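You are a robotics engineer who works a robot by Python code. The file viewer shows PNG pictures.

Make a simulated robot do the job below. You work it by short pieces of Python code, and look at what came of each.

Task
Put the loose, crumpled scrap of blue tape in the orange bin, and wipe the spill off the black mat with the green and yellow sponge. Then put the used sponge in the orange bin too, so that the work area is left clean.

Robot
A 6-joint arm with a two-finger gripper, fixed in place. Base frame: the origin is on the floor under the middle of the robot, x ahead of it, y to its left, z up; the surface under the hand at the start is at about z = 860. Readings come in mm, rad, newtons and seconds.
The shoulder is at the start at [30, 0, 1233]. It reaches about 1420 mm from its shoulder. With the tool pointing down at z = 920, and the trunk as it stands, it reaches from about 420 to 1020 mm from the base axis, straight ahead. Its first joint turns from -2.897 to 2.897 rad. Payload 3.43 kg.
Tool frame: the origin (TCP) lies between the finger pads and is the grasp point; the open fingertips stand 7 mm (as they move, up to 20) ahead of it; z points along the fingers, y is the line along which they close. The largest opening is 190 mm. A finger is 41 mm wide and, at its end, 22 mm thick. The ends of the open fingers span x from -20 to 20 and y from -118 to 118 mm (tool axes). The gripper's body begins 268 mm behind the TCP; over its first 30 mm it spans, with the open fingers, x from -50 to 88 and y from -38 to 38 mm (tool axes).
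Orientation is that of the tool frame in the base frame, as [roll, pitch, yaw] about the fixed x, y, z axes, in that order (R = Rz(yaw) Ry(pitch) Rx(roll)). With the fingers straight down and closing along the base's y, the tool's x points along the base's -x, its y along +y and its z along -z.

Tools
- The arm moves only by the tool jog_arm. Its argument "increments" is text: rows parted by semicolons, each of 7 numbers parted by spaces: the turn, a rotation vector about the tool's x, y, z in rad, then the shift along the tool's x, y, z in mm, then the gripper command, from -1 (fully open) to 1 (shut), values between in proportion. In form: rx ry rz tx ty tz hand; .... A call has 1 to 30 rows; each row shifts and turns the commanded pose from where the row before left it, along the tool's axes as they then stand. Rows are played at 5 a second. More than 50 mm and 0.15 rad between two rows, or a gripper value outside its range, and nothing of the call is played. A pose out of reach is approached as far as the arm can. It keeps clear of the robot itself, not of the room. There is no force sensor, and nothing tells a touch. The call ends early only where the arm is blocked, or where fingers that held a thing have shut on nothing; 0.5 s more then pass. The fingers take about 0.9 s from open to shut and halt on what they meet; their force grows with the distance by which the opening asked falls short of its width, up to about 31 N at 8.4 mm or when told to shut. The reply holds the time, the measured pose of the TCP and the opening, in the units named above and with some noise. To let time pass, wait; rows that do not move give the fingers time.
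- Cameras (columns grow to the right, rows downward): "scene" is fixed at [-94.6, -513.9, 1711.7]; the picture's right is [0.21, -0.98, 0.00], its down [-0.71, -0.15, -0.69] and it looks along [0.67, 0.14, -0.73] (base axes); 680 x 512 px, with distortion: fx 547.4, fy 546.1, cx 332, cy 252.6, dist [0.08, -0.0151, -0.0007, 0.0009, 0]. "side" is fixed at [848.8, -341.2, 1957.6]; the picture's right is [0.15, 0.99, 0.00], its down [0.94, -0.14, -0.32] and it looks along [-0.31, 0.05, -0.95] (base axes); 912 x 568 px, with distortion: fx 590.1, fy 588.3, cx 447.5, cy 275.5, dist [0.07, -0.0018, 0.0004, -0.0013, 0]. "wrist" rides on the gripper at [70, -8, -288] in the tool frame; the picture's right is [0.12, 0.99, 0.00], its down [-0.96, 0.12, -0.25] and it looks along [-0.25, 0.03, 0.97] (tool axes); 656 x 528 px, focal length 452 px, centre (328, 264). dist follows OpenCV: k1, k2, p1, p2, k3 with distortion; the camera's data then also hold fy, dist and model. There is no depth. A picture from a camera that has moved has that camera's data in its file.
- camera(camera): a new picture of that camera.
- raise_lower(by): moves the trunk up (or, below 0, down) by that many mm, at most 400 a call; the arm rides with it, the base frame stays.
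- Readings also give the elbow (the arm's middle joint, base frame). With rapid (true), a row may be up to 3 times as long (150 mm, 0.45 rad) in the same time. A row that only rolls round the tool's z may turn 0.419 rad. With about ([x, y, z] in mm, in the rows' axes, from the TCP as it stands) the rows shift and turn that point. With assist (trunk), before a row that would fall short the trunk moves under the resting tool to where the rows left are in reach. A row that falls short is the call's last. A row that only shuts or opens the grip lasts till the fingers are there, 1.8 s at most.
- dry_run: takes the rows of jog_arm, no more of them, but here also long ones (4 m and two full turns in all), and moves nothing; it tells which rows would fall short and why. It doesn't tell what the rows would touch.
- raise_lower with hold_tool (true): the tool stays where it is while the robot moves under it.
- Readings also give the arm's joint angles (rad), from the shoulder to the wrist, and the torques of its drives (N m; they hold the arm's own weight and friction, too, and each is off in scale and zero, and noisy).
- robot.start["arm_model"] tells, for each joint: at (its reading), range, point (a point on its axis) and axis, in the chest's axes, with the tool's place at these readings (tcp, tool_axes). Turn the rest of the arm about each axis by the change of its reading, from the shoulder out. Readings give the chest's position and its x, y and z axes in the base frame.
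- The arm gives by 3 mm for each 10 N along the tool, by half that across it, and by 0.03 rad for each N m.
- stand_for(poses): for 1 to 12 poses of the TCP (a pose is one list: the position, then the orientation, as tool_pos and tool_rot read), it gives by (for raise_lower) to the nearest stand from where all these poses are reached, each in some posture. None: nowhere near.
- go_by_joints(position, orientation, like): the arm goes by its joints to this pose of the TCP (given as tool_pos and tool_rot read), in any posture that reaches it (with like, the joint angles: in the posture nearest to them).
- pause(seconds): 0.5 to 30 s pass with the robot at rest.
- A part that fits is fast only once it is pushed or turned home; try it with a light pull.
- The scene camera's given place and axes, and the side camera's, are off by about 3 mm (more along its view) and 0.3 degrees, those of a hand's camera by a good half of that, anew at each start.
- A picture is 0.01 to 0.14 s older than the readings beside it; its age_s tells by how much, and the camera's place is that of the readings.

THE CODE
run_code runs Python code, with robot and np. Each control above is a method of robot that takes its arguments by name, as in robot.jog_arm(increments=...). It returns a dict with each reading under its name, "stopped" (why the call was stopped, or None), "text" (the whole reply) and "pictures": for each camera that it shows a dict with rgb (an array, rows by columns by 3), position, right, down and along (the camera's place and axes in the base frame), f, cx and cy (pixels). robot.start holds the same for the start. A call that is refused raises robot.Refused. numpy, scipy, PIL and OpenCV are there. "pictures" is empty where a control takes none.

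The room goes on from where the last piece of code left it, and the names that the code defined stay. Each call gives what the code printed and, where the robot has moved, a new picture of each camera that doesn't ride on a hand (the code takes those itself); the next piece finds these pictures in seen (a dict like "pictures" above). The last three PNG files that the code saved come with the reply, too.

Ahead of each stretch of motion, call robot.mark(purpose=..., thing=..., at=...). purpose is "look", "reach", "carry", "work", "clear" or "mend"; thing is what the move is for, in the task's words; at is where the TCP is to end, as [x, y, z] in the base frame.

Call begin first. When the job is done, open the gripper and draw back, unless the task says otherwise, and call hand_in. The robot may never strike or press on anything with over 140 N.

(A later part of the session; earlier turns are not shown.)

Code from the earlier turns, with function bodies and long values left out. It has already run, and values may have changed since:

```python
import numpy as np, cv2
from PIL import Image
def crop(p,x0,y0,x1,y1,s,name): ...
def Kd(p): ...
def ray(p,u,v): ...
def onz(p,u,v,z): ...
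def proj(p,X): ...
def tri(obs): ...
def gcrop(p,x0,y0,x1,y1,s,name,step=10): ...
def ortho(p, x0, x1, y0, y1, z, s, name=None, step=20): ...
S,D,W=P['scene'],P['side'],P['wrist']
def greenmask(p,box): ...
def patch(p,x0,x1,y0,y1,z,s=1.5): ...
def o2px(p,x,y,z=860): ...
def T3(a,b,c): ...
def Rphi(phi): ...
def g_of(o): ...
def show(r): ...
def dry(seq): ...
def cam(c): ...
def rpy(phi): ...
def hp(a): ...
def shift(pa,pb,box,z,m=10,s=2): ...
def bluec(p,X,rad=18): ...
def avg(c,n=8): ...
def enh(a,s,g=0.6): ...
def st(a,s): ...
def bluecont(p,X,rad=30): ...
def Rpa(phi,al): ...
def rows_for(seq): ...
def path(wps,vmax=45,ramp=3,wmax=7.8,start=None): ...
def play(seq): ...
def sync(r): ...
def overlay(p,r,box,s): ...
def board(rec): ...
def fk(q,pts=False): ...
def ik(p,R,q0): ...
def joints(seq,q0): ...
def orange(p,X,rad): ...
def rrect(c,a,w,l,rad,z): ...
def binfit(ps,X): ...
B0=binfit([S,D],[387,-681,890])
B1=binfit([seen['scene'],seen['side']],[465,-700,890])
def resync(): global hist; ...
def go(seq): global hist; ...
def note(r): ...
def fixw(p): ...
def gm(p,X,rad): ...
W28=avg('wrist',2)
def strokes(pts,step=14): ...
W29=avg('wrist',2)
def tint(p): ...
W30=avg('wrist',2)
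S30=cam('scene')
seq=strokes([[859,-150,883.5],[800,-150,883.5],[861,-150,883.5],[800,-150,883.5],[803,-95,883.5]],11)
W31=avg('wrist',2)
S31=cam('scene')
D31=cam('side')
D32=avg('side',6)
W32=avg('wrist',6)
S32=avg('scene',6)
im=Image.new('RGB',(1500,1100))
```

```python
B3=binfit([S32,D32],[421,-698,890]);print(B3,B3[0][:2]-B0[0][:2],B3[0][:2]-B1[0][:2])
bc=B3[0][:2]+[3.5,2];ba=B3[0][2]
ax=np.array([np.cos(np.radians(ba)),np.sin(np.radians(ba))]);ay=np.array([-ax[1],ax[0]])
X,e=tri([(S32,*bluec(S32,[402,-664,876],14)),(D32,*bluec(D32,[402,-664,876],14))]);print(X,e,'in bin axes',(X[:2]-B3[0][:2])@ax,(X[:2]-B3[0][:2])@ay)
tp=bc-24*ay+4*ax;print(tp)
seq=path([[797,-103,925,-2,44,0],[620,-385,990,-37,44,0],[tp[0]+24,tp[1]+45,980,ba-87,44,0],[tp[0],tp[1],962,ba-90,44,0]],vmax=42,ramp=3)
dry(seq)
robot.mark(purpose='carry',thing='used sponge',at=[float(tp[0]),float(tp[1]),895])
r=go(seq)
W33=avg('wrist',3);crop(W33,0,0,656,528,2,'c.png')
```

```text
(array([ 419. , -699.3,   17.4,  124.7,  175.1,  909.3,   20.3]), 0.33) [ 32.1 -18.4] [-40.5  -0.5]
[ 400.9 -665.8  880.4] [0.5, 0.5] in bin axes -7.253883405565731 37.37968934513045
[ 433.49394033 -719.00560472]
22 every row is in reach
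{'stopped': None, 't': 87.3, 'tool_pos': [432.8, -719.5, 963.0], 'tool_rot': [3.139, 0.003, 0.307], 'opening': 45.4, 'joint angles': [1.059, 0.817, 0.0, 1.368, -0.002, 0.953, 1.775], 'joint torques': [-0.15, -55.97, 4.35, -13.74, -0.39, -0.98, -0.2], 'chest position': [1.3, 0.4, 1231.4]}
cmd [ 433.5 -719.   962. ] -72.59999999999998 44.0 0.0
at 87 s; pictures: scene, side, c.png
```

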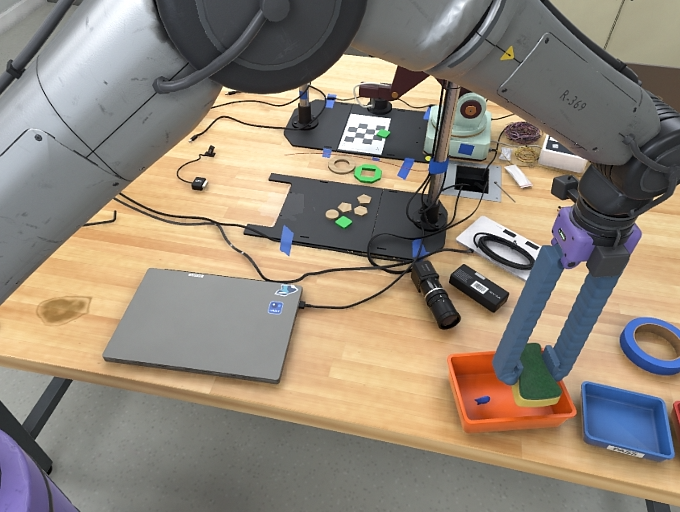

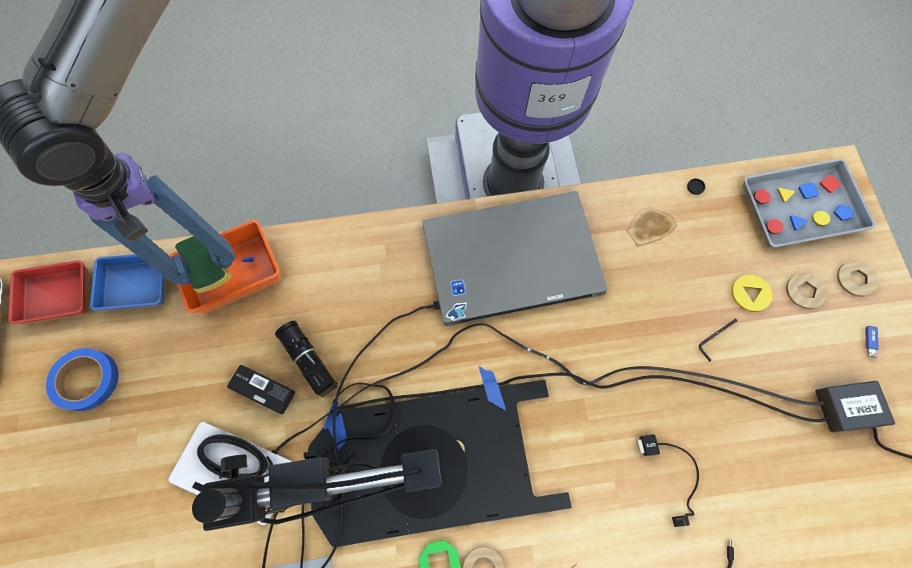

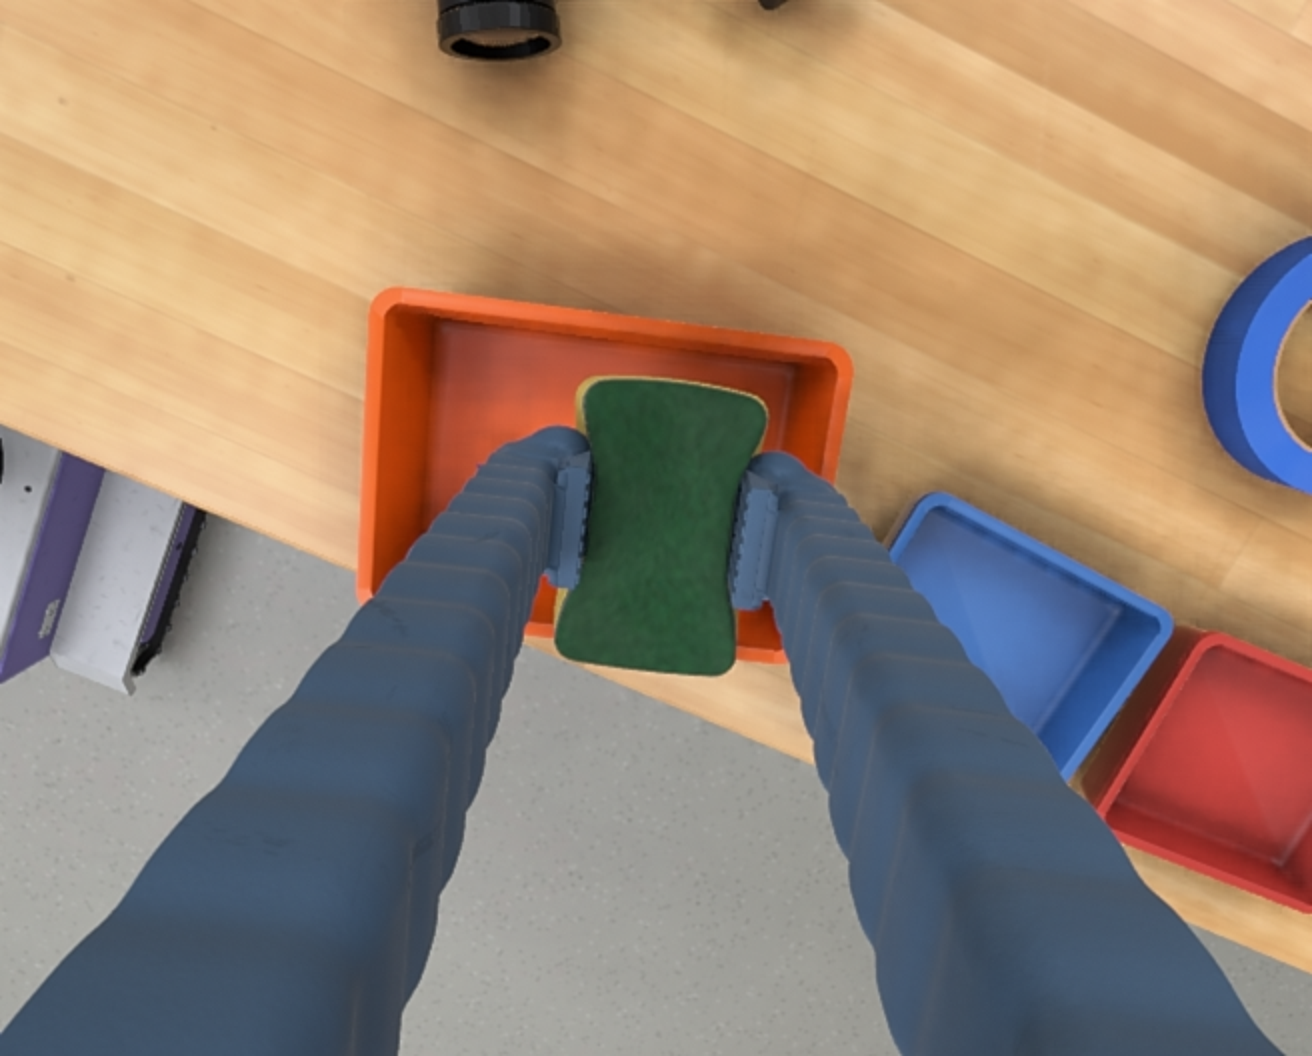

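```python
p=fixw(W33);tc=np.array(r['tool_pos'])
def rel(u,v,z):
    d=onz(p,u/2,v/2,z)[:2]-tc[:2];return np.array([d@ax,d@ay]).round(1)
print('far rim outer',rel(620,313,912),'near rim outer',rel(760,661,912),rel(540,638,912),'+y rim outer',rel(363,450,912),'-y rim outer',rel(844,430,912))
print('floor corners',rel(436,322,863),rel(796,364,863))
print('sponge top ends',rel(680,386,tc[2]+2),rel(645,670,tc[2]+2))
D33=avg('side',5);S33=avg('scene',5)
im=Image.new('RGB',(1500,750));im.paste(ortho(D33,700,950,-330,-80,860,3),(0,0));im.paste(ortho(S33,700,950,-330,-80,860,3),(750,0));im.save('a.png')
gcrop(S33,440,330,590,440,8,'b.png')
```

```text
far rim outer [66.6 20.4] near rim outer [-61.2 -50.4] [-62.   37.8] +y rim outer [  5.1 110.6] -y rim outer [ 34.5 -67.7]
floor corners [52.5 97.5] [ 53.7 -54. ]
sponge top ends [48.2 -2.4] [-47.7  -2.9]
at 87 s; pictures: a.png, b.png
```

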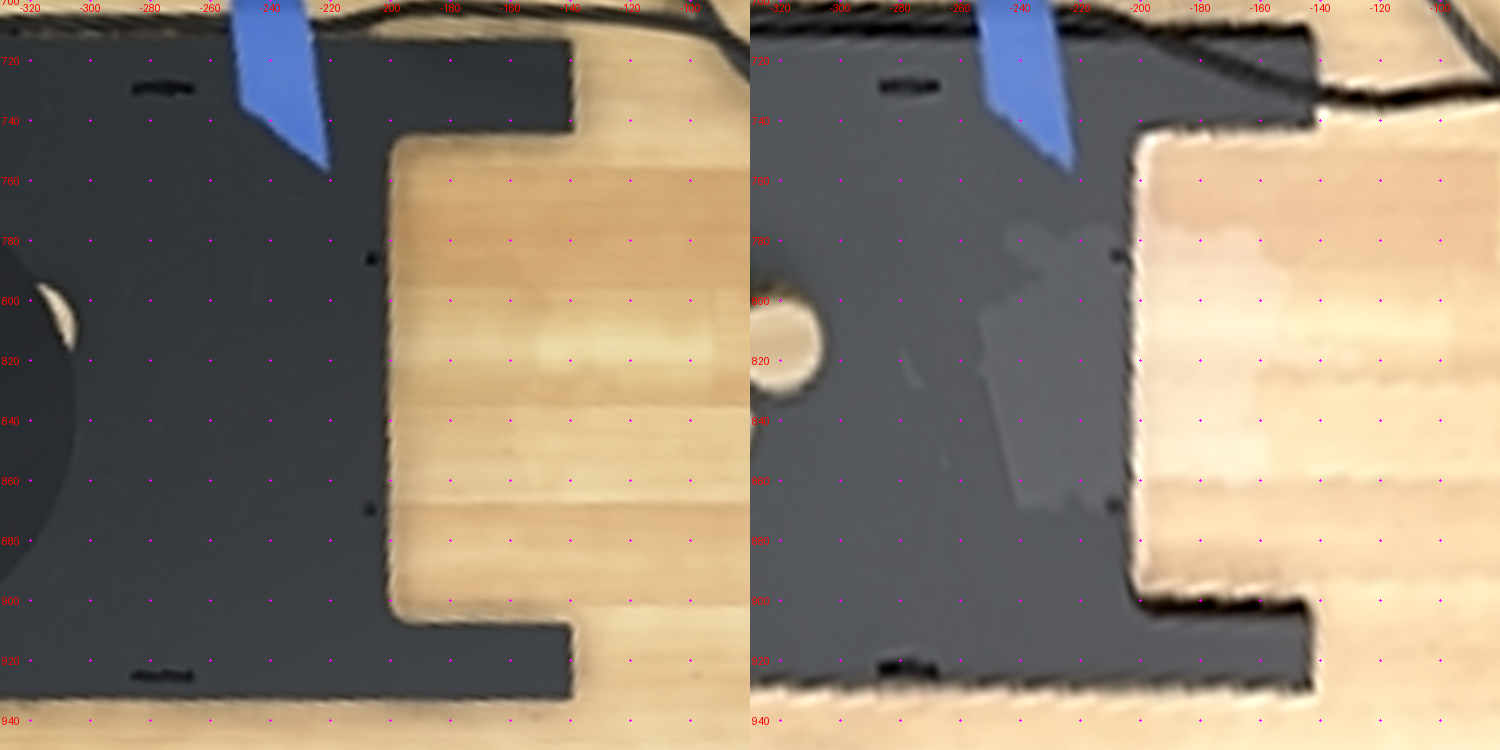

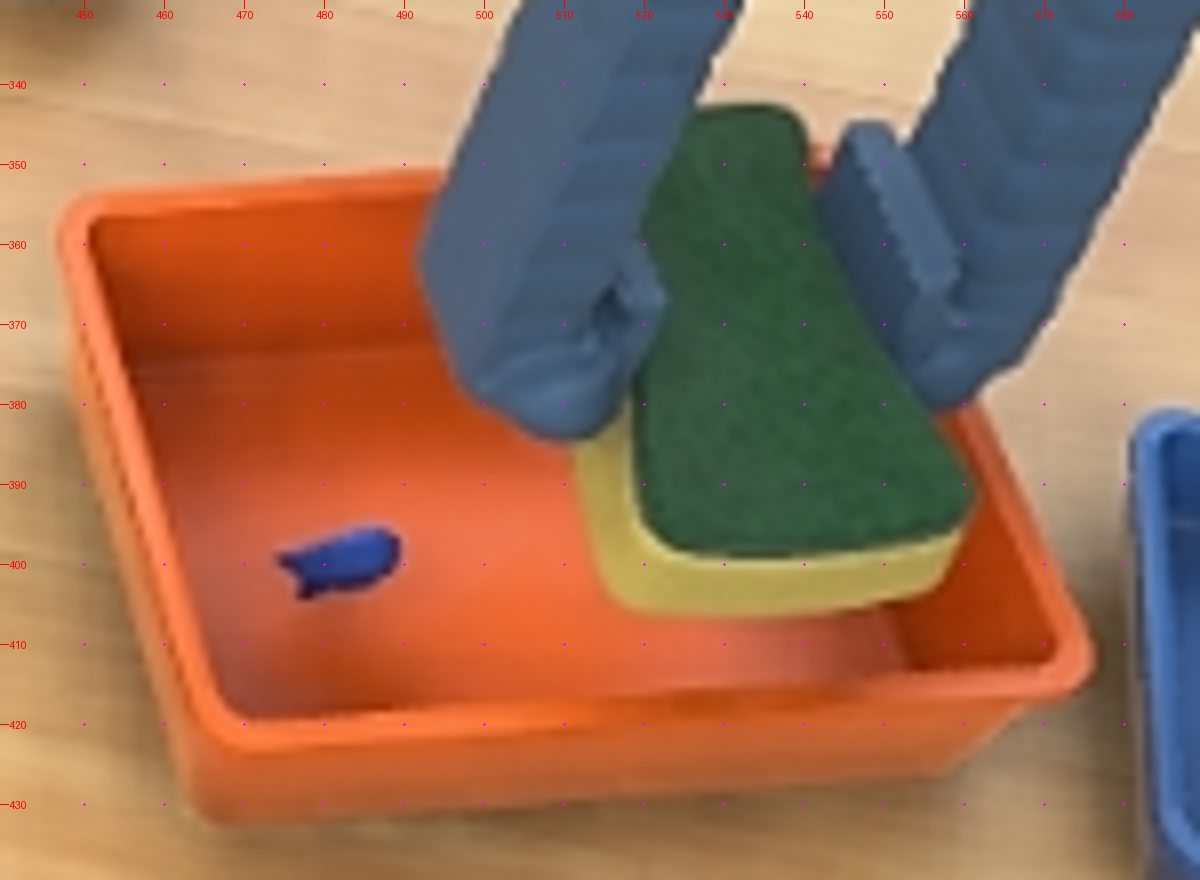

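```python
t1=tp+2*ax-2*ay;t2=t1+8*ay;ph=ba-90
robot.mark(purpose='carry',thing='used sponge',at=[float(t1[0]),float(t1[1]),896])
seq=path([[t1[0],t1[1],945,ph,44,0],[t1[0],t1[1],895,ph,44,0]],vmax=16,ramp=2.5)
r=go(seq)
if not r['stopped'] and r['tool_pos'][2]<900:
    robot.mark(purpose='clear',thing='used sponge',at=[float(t2[0]),float(t2[1]),960])
    tm=(t1+t2)/2
    r=go([[tm[0],tm[1],895,ph,57,0],[t2[0],t2[1],894,ph,70,0],[t2[0],t2[1],894,ph,70,0]])
    if not r['stopped']:
        r=go(path([[t2[0],t2[1],960,ph,70,0]],vmax=22,ramp=2.5))
W34=avg('wrist',2);crop(W34,0,0,656,528,2,'c.png');gcrop(cam('scene'),440,330,590,440,8,'b.png')
```

```text
{'stopped': None, 't': 89.0, 'tool_pos': [436.7, -721.5, 896.6], 'tool_rot': [3.139, 0.003, 0.307], 'opening': 45.4, 'joint angles': [1.058, 0.887, 0.0, 1.391, -0.002, 0.86, 1.777], 'joint torques': [0.96, -55.21, 3.66, -11.87, -0.29, -1.05, -0.27], 'chest position': [1.2, 0.6, 1231.5]}
cmd [ 436.  -720.3  895. ] -72.6 44.0 0.0
{'stopped': None, 't': 90.1, 'tool_pos': [433.9, -713.6, 895.6], 'tool_rot': [3.141, 0.003, 0.307], 'opening': 69.4, 'joint angles': [1.056, 0.876, 0.0, 1.419, -0.002, 0.845, 1.78], 'joint torques': [-0.54, -56.75, 3.71, -11.57, -0.29, -0.88, -0.29], 'chest position': [1.2, 0.3, 1231.4]}
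cmd [ 433.6 -712.7  894. ] -72.6 70.0 0.0
{'stopped': None, 't': 91.7, 'tool_pos': [434.6, -712.8, 960.1], 'tool_rot': [3.139, 0.003, 0.307], 'opening': 69.4, 'joint angles': [1.054, 0.81, 0.0, 1.391, -0.002, 0.937, 1.782], 'joint torques': [0.41, -53.85, 3.51, -13.39, -0.44, -0.9, -0.3], 'chest position': [1.3, 0.4, 1231.4]}
cmd [ 433.6 -712.7  960. ] -72.6 70.0 0.0
at 92 s; pictures: scene, side, c.png, b.png
```

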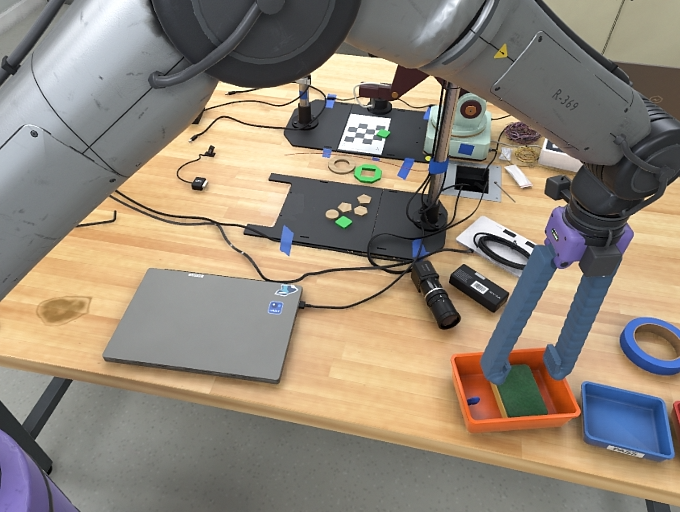

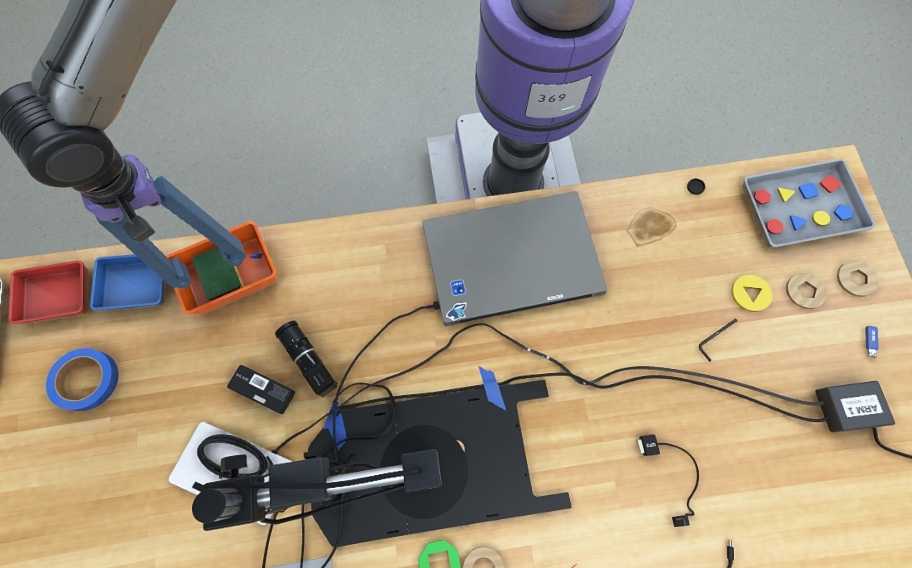

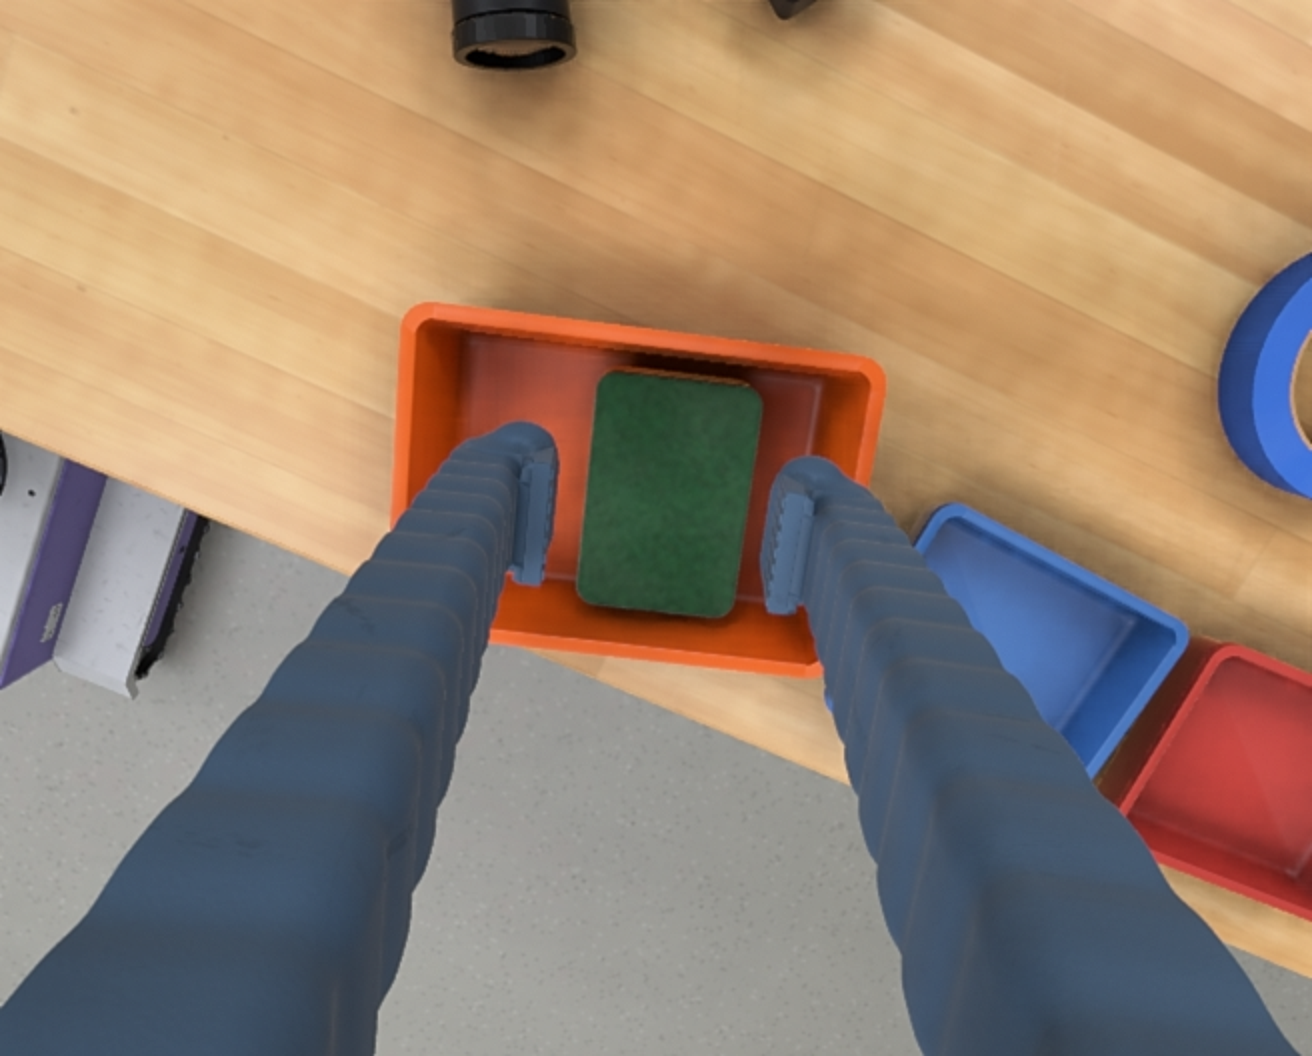

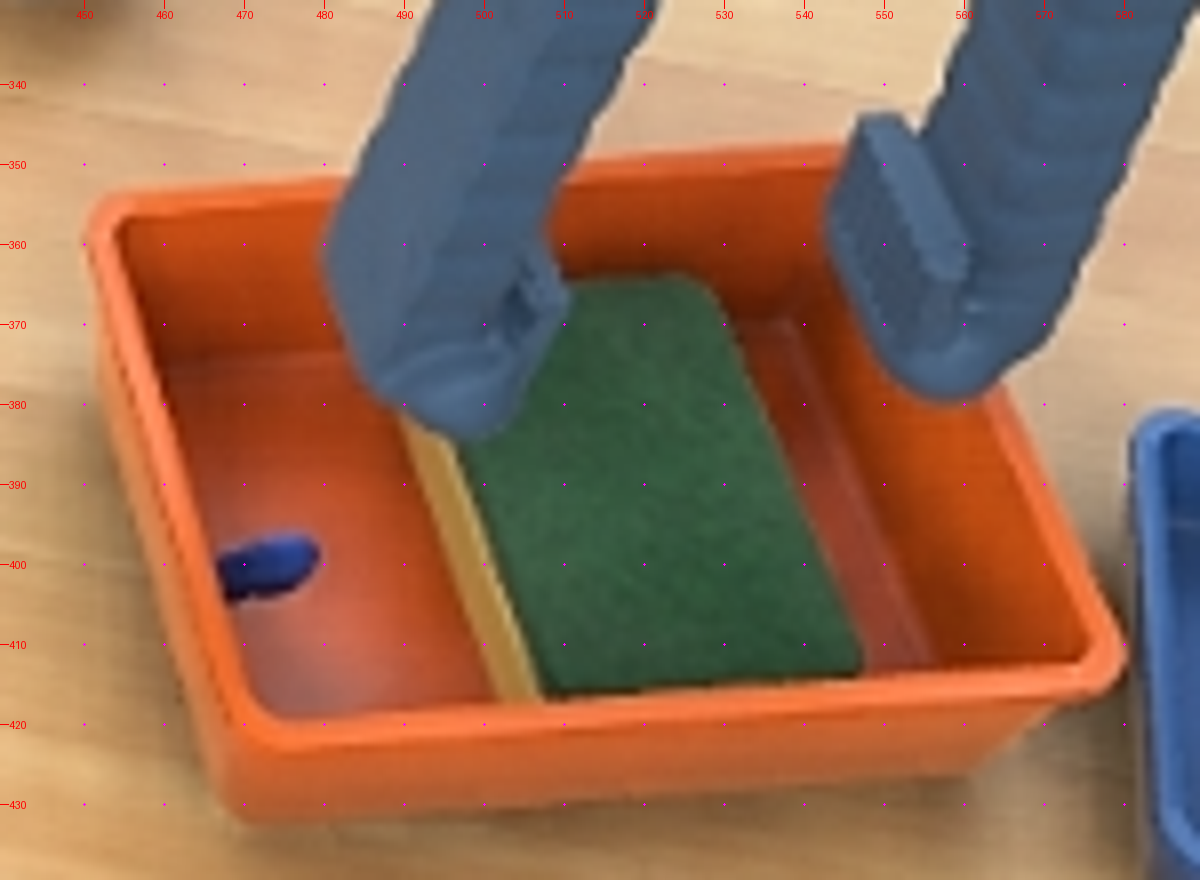

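```python
robot.mark(purpose='clear',thing='used sponge',at=[405,-655,1100])
r=go(path([[405,-655,1100,ph,190,0]],vmax=36,ramp=2.5))
Df=avg('side',5);Sf=avg('scene',5)
B4=binfit([Sf,Df],[421,-703,890]);print(B4,'from start',np.linalg.norm(B4[0][:2]-B0[0][:2]).round(1),B4[0][2]-B0[0][2])
im=Image.new('RGB',(1400,1100))
im.paste(Image.fromarray(np.clip(np.abs(Df['rgb'].astype(int)-D['rgb'])*3,0,255).astype(np.uint8)),(0,0))
im.paste(Image.fromarray(np.clip(np.abs(Sf['rgb'].astype(int)-S['rgb'])*3,0,255).astype(np.uint8)),(0,580))
im.paste(enh(Df['rgb'][210:325,165:285],4,1),(915,0));im.paste(ortho(Df,700,950,-400,-60,860,2,step=50),(700,580));im.save('a.png')
```

```text
{'stopped': None, 't': 93.6, 'tool_pos': [405.1, -655.7, 1100.0], 'tool_rot': [-3.139, 0.004, 0.3], 'opening': 190.2, 'joint angles': [1.051, 0.592, 0.0, 1.473, -0.003, 1.079, 1.792], 'joint torques': [-0.54, -46.59, 3.96, -14.96, -0.33, -0.89, -0.23], 'chest position': [0.9, -0.0, 1231.9]}
cmd [ 405. -655. 1100.] -72.6 190.0 0.0
(array([ 420.8, -705. ,   17.5,  124.9,  174.9,  909.2,   20.3]), 0.37) from start 41.6 5.300000000000001
at 94 s; pictures: scene, side, a.png
```

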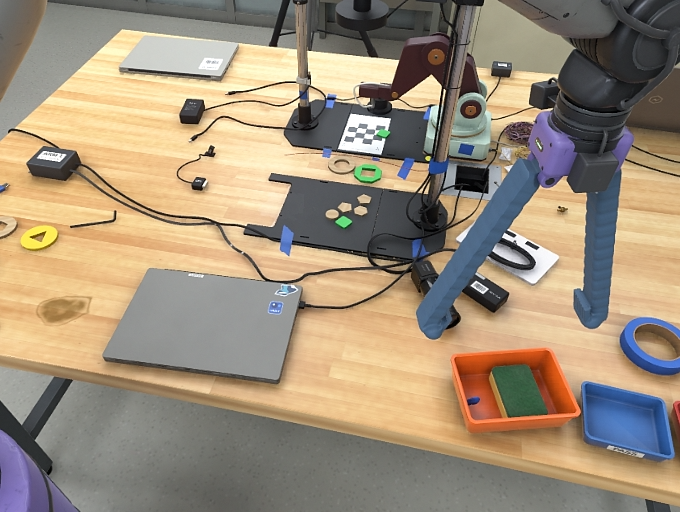

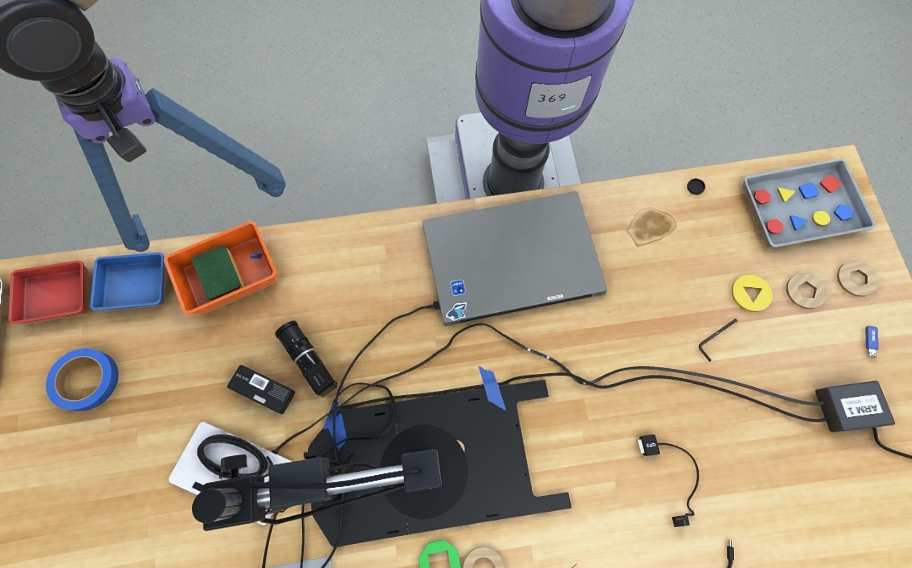

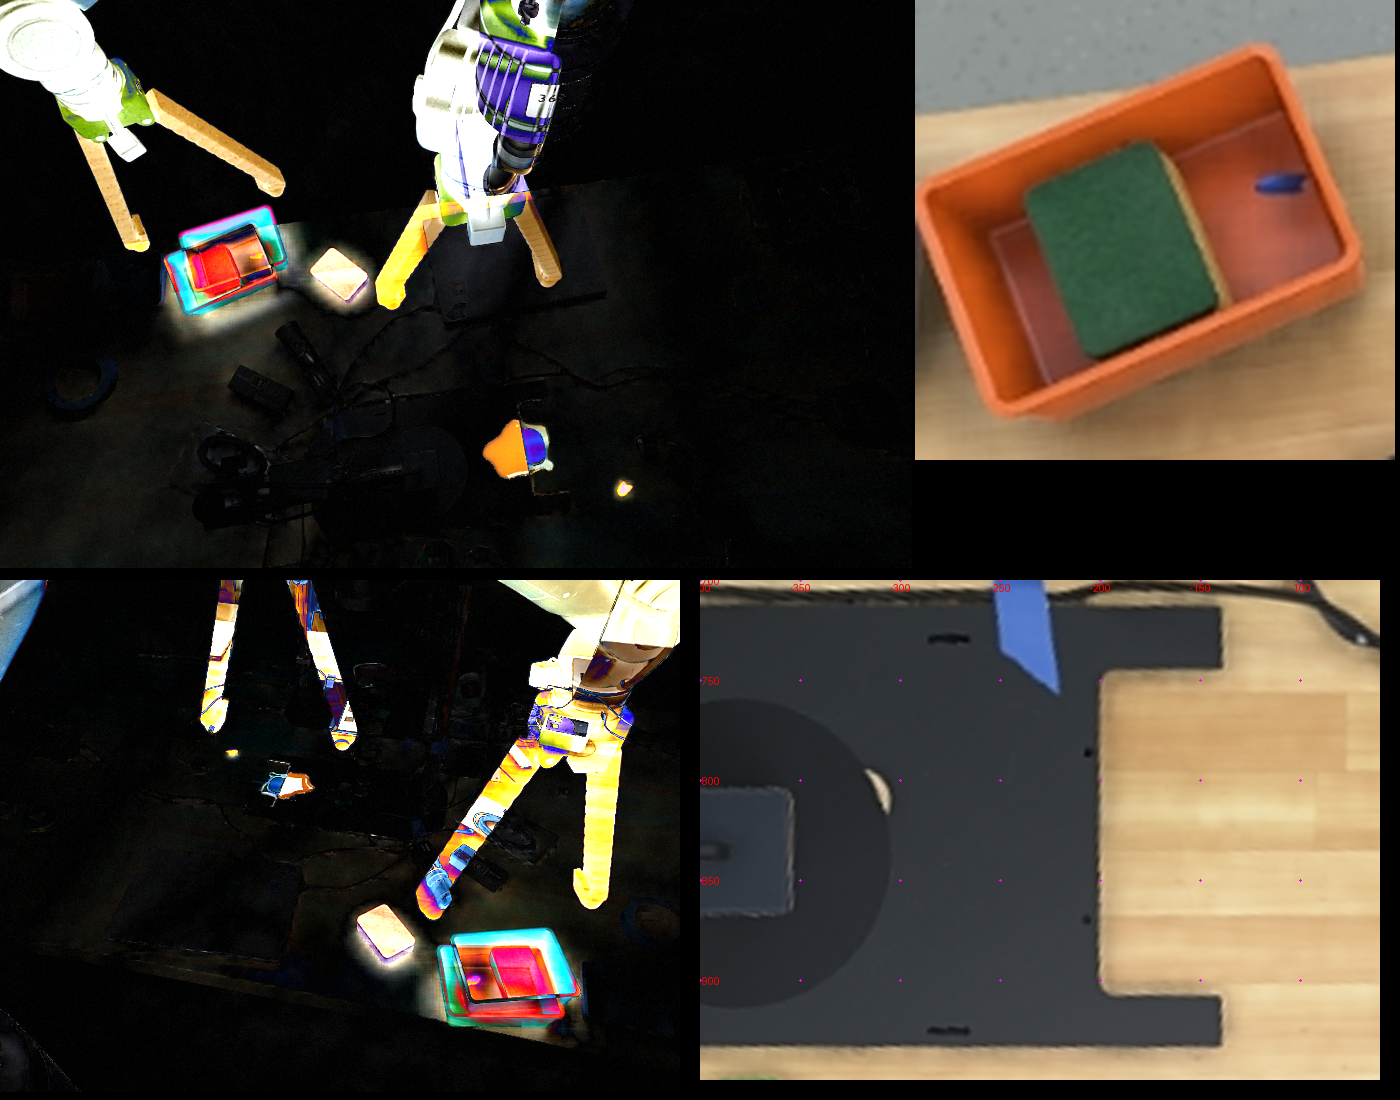

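Request:
hand_in()

```text
Handed in.
```

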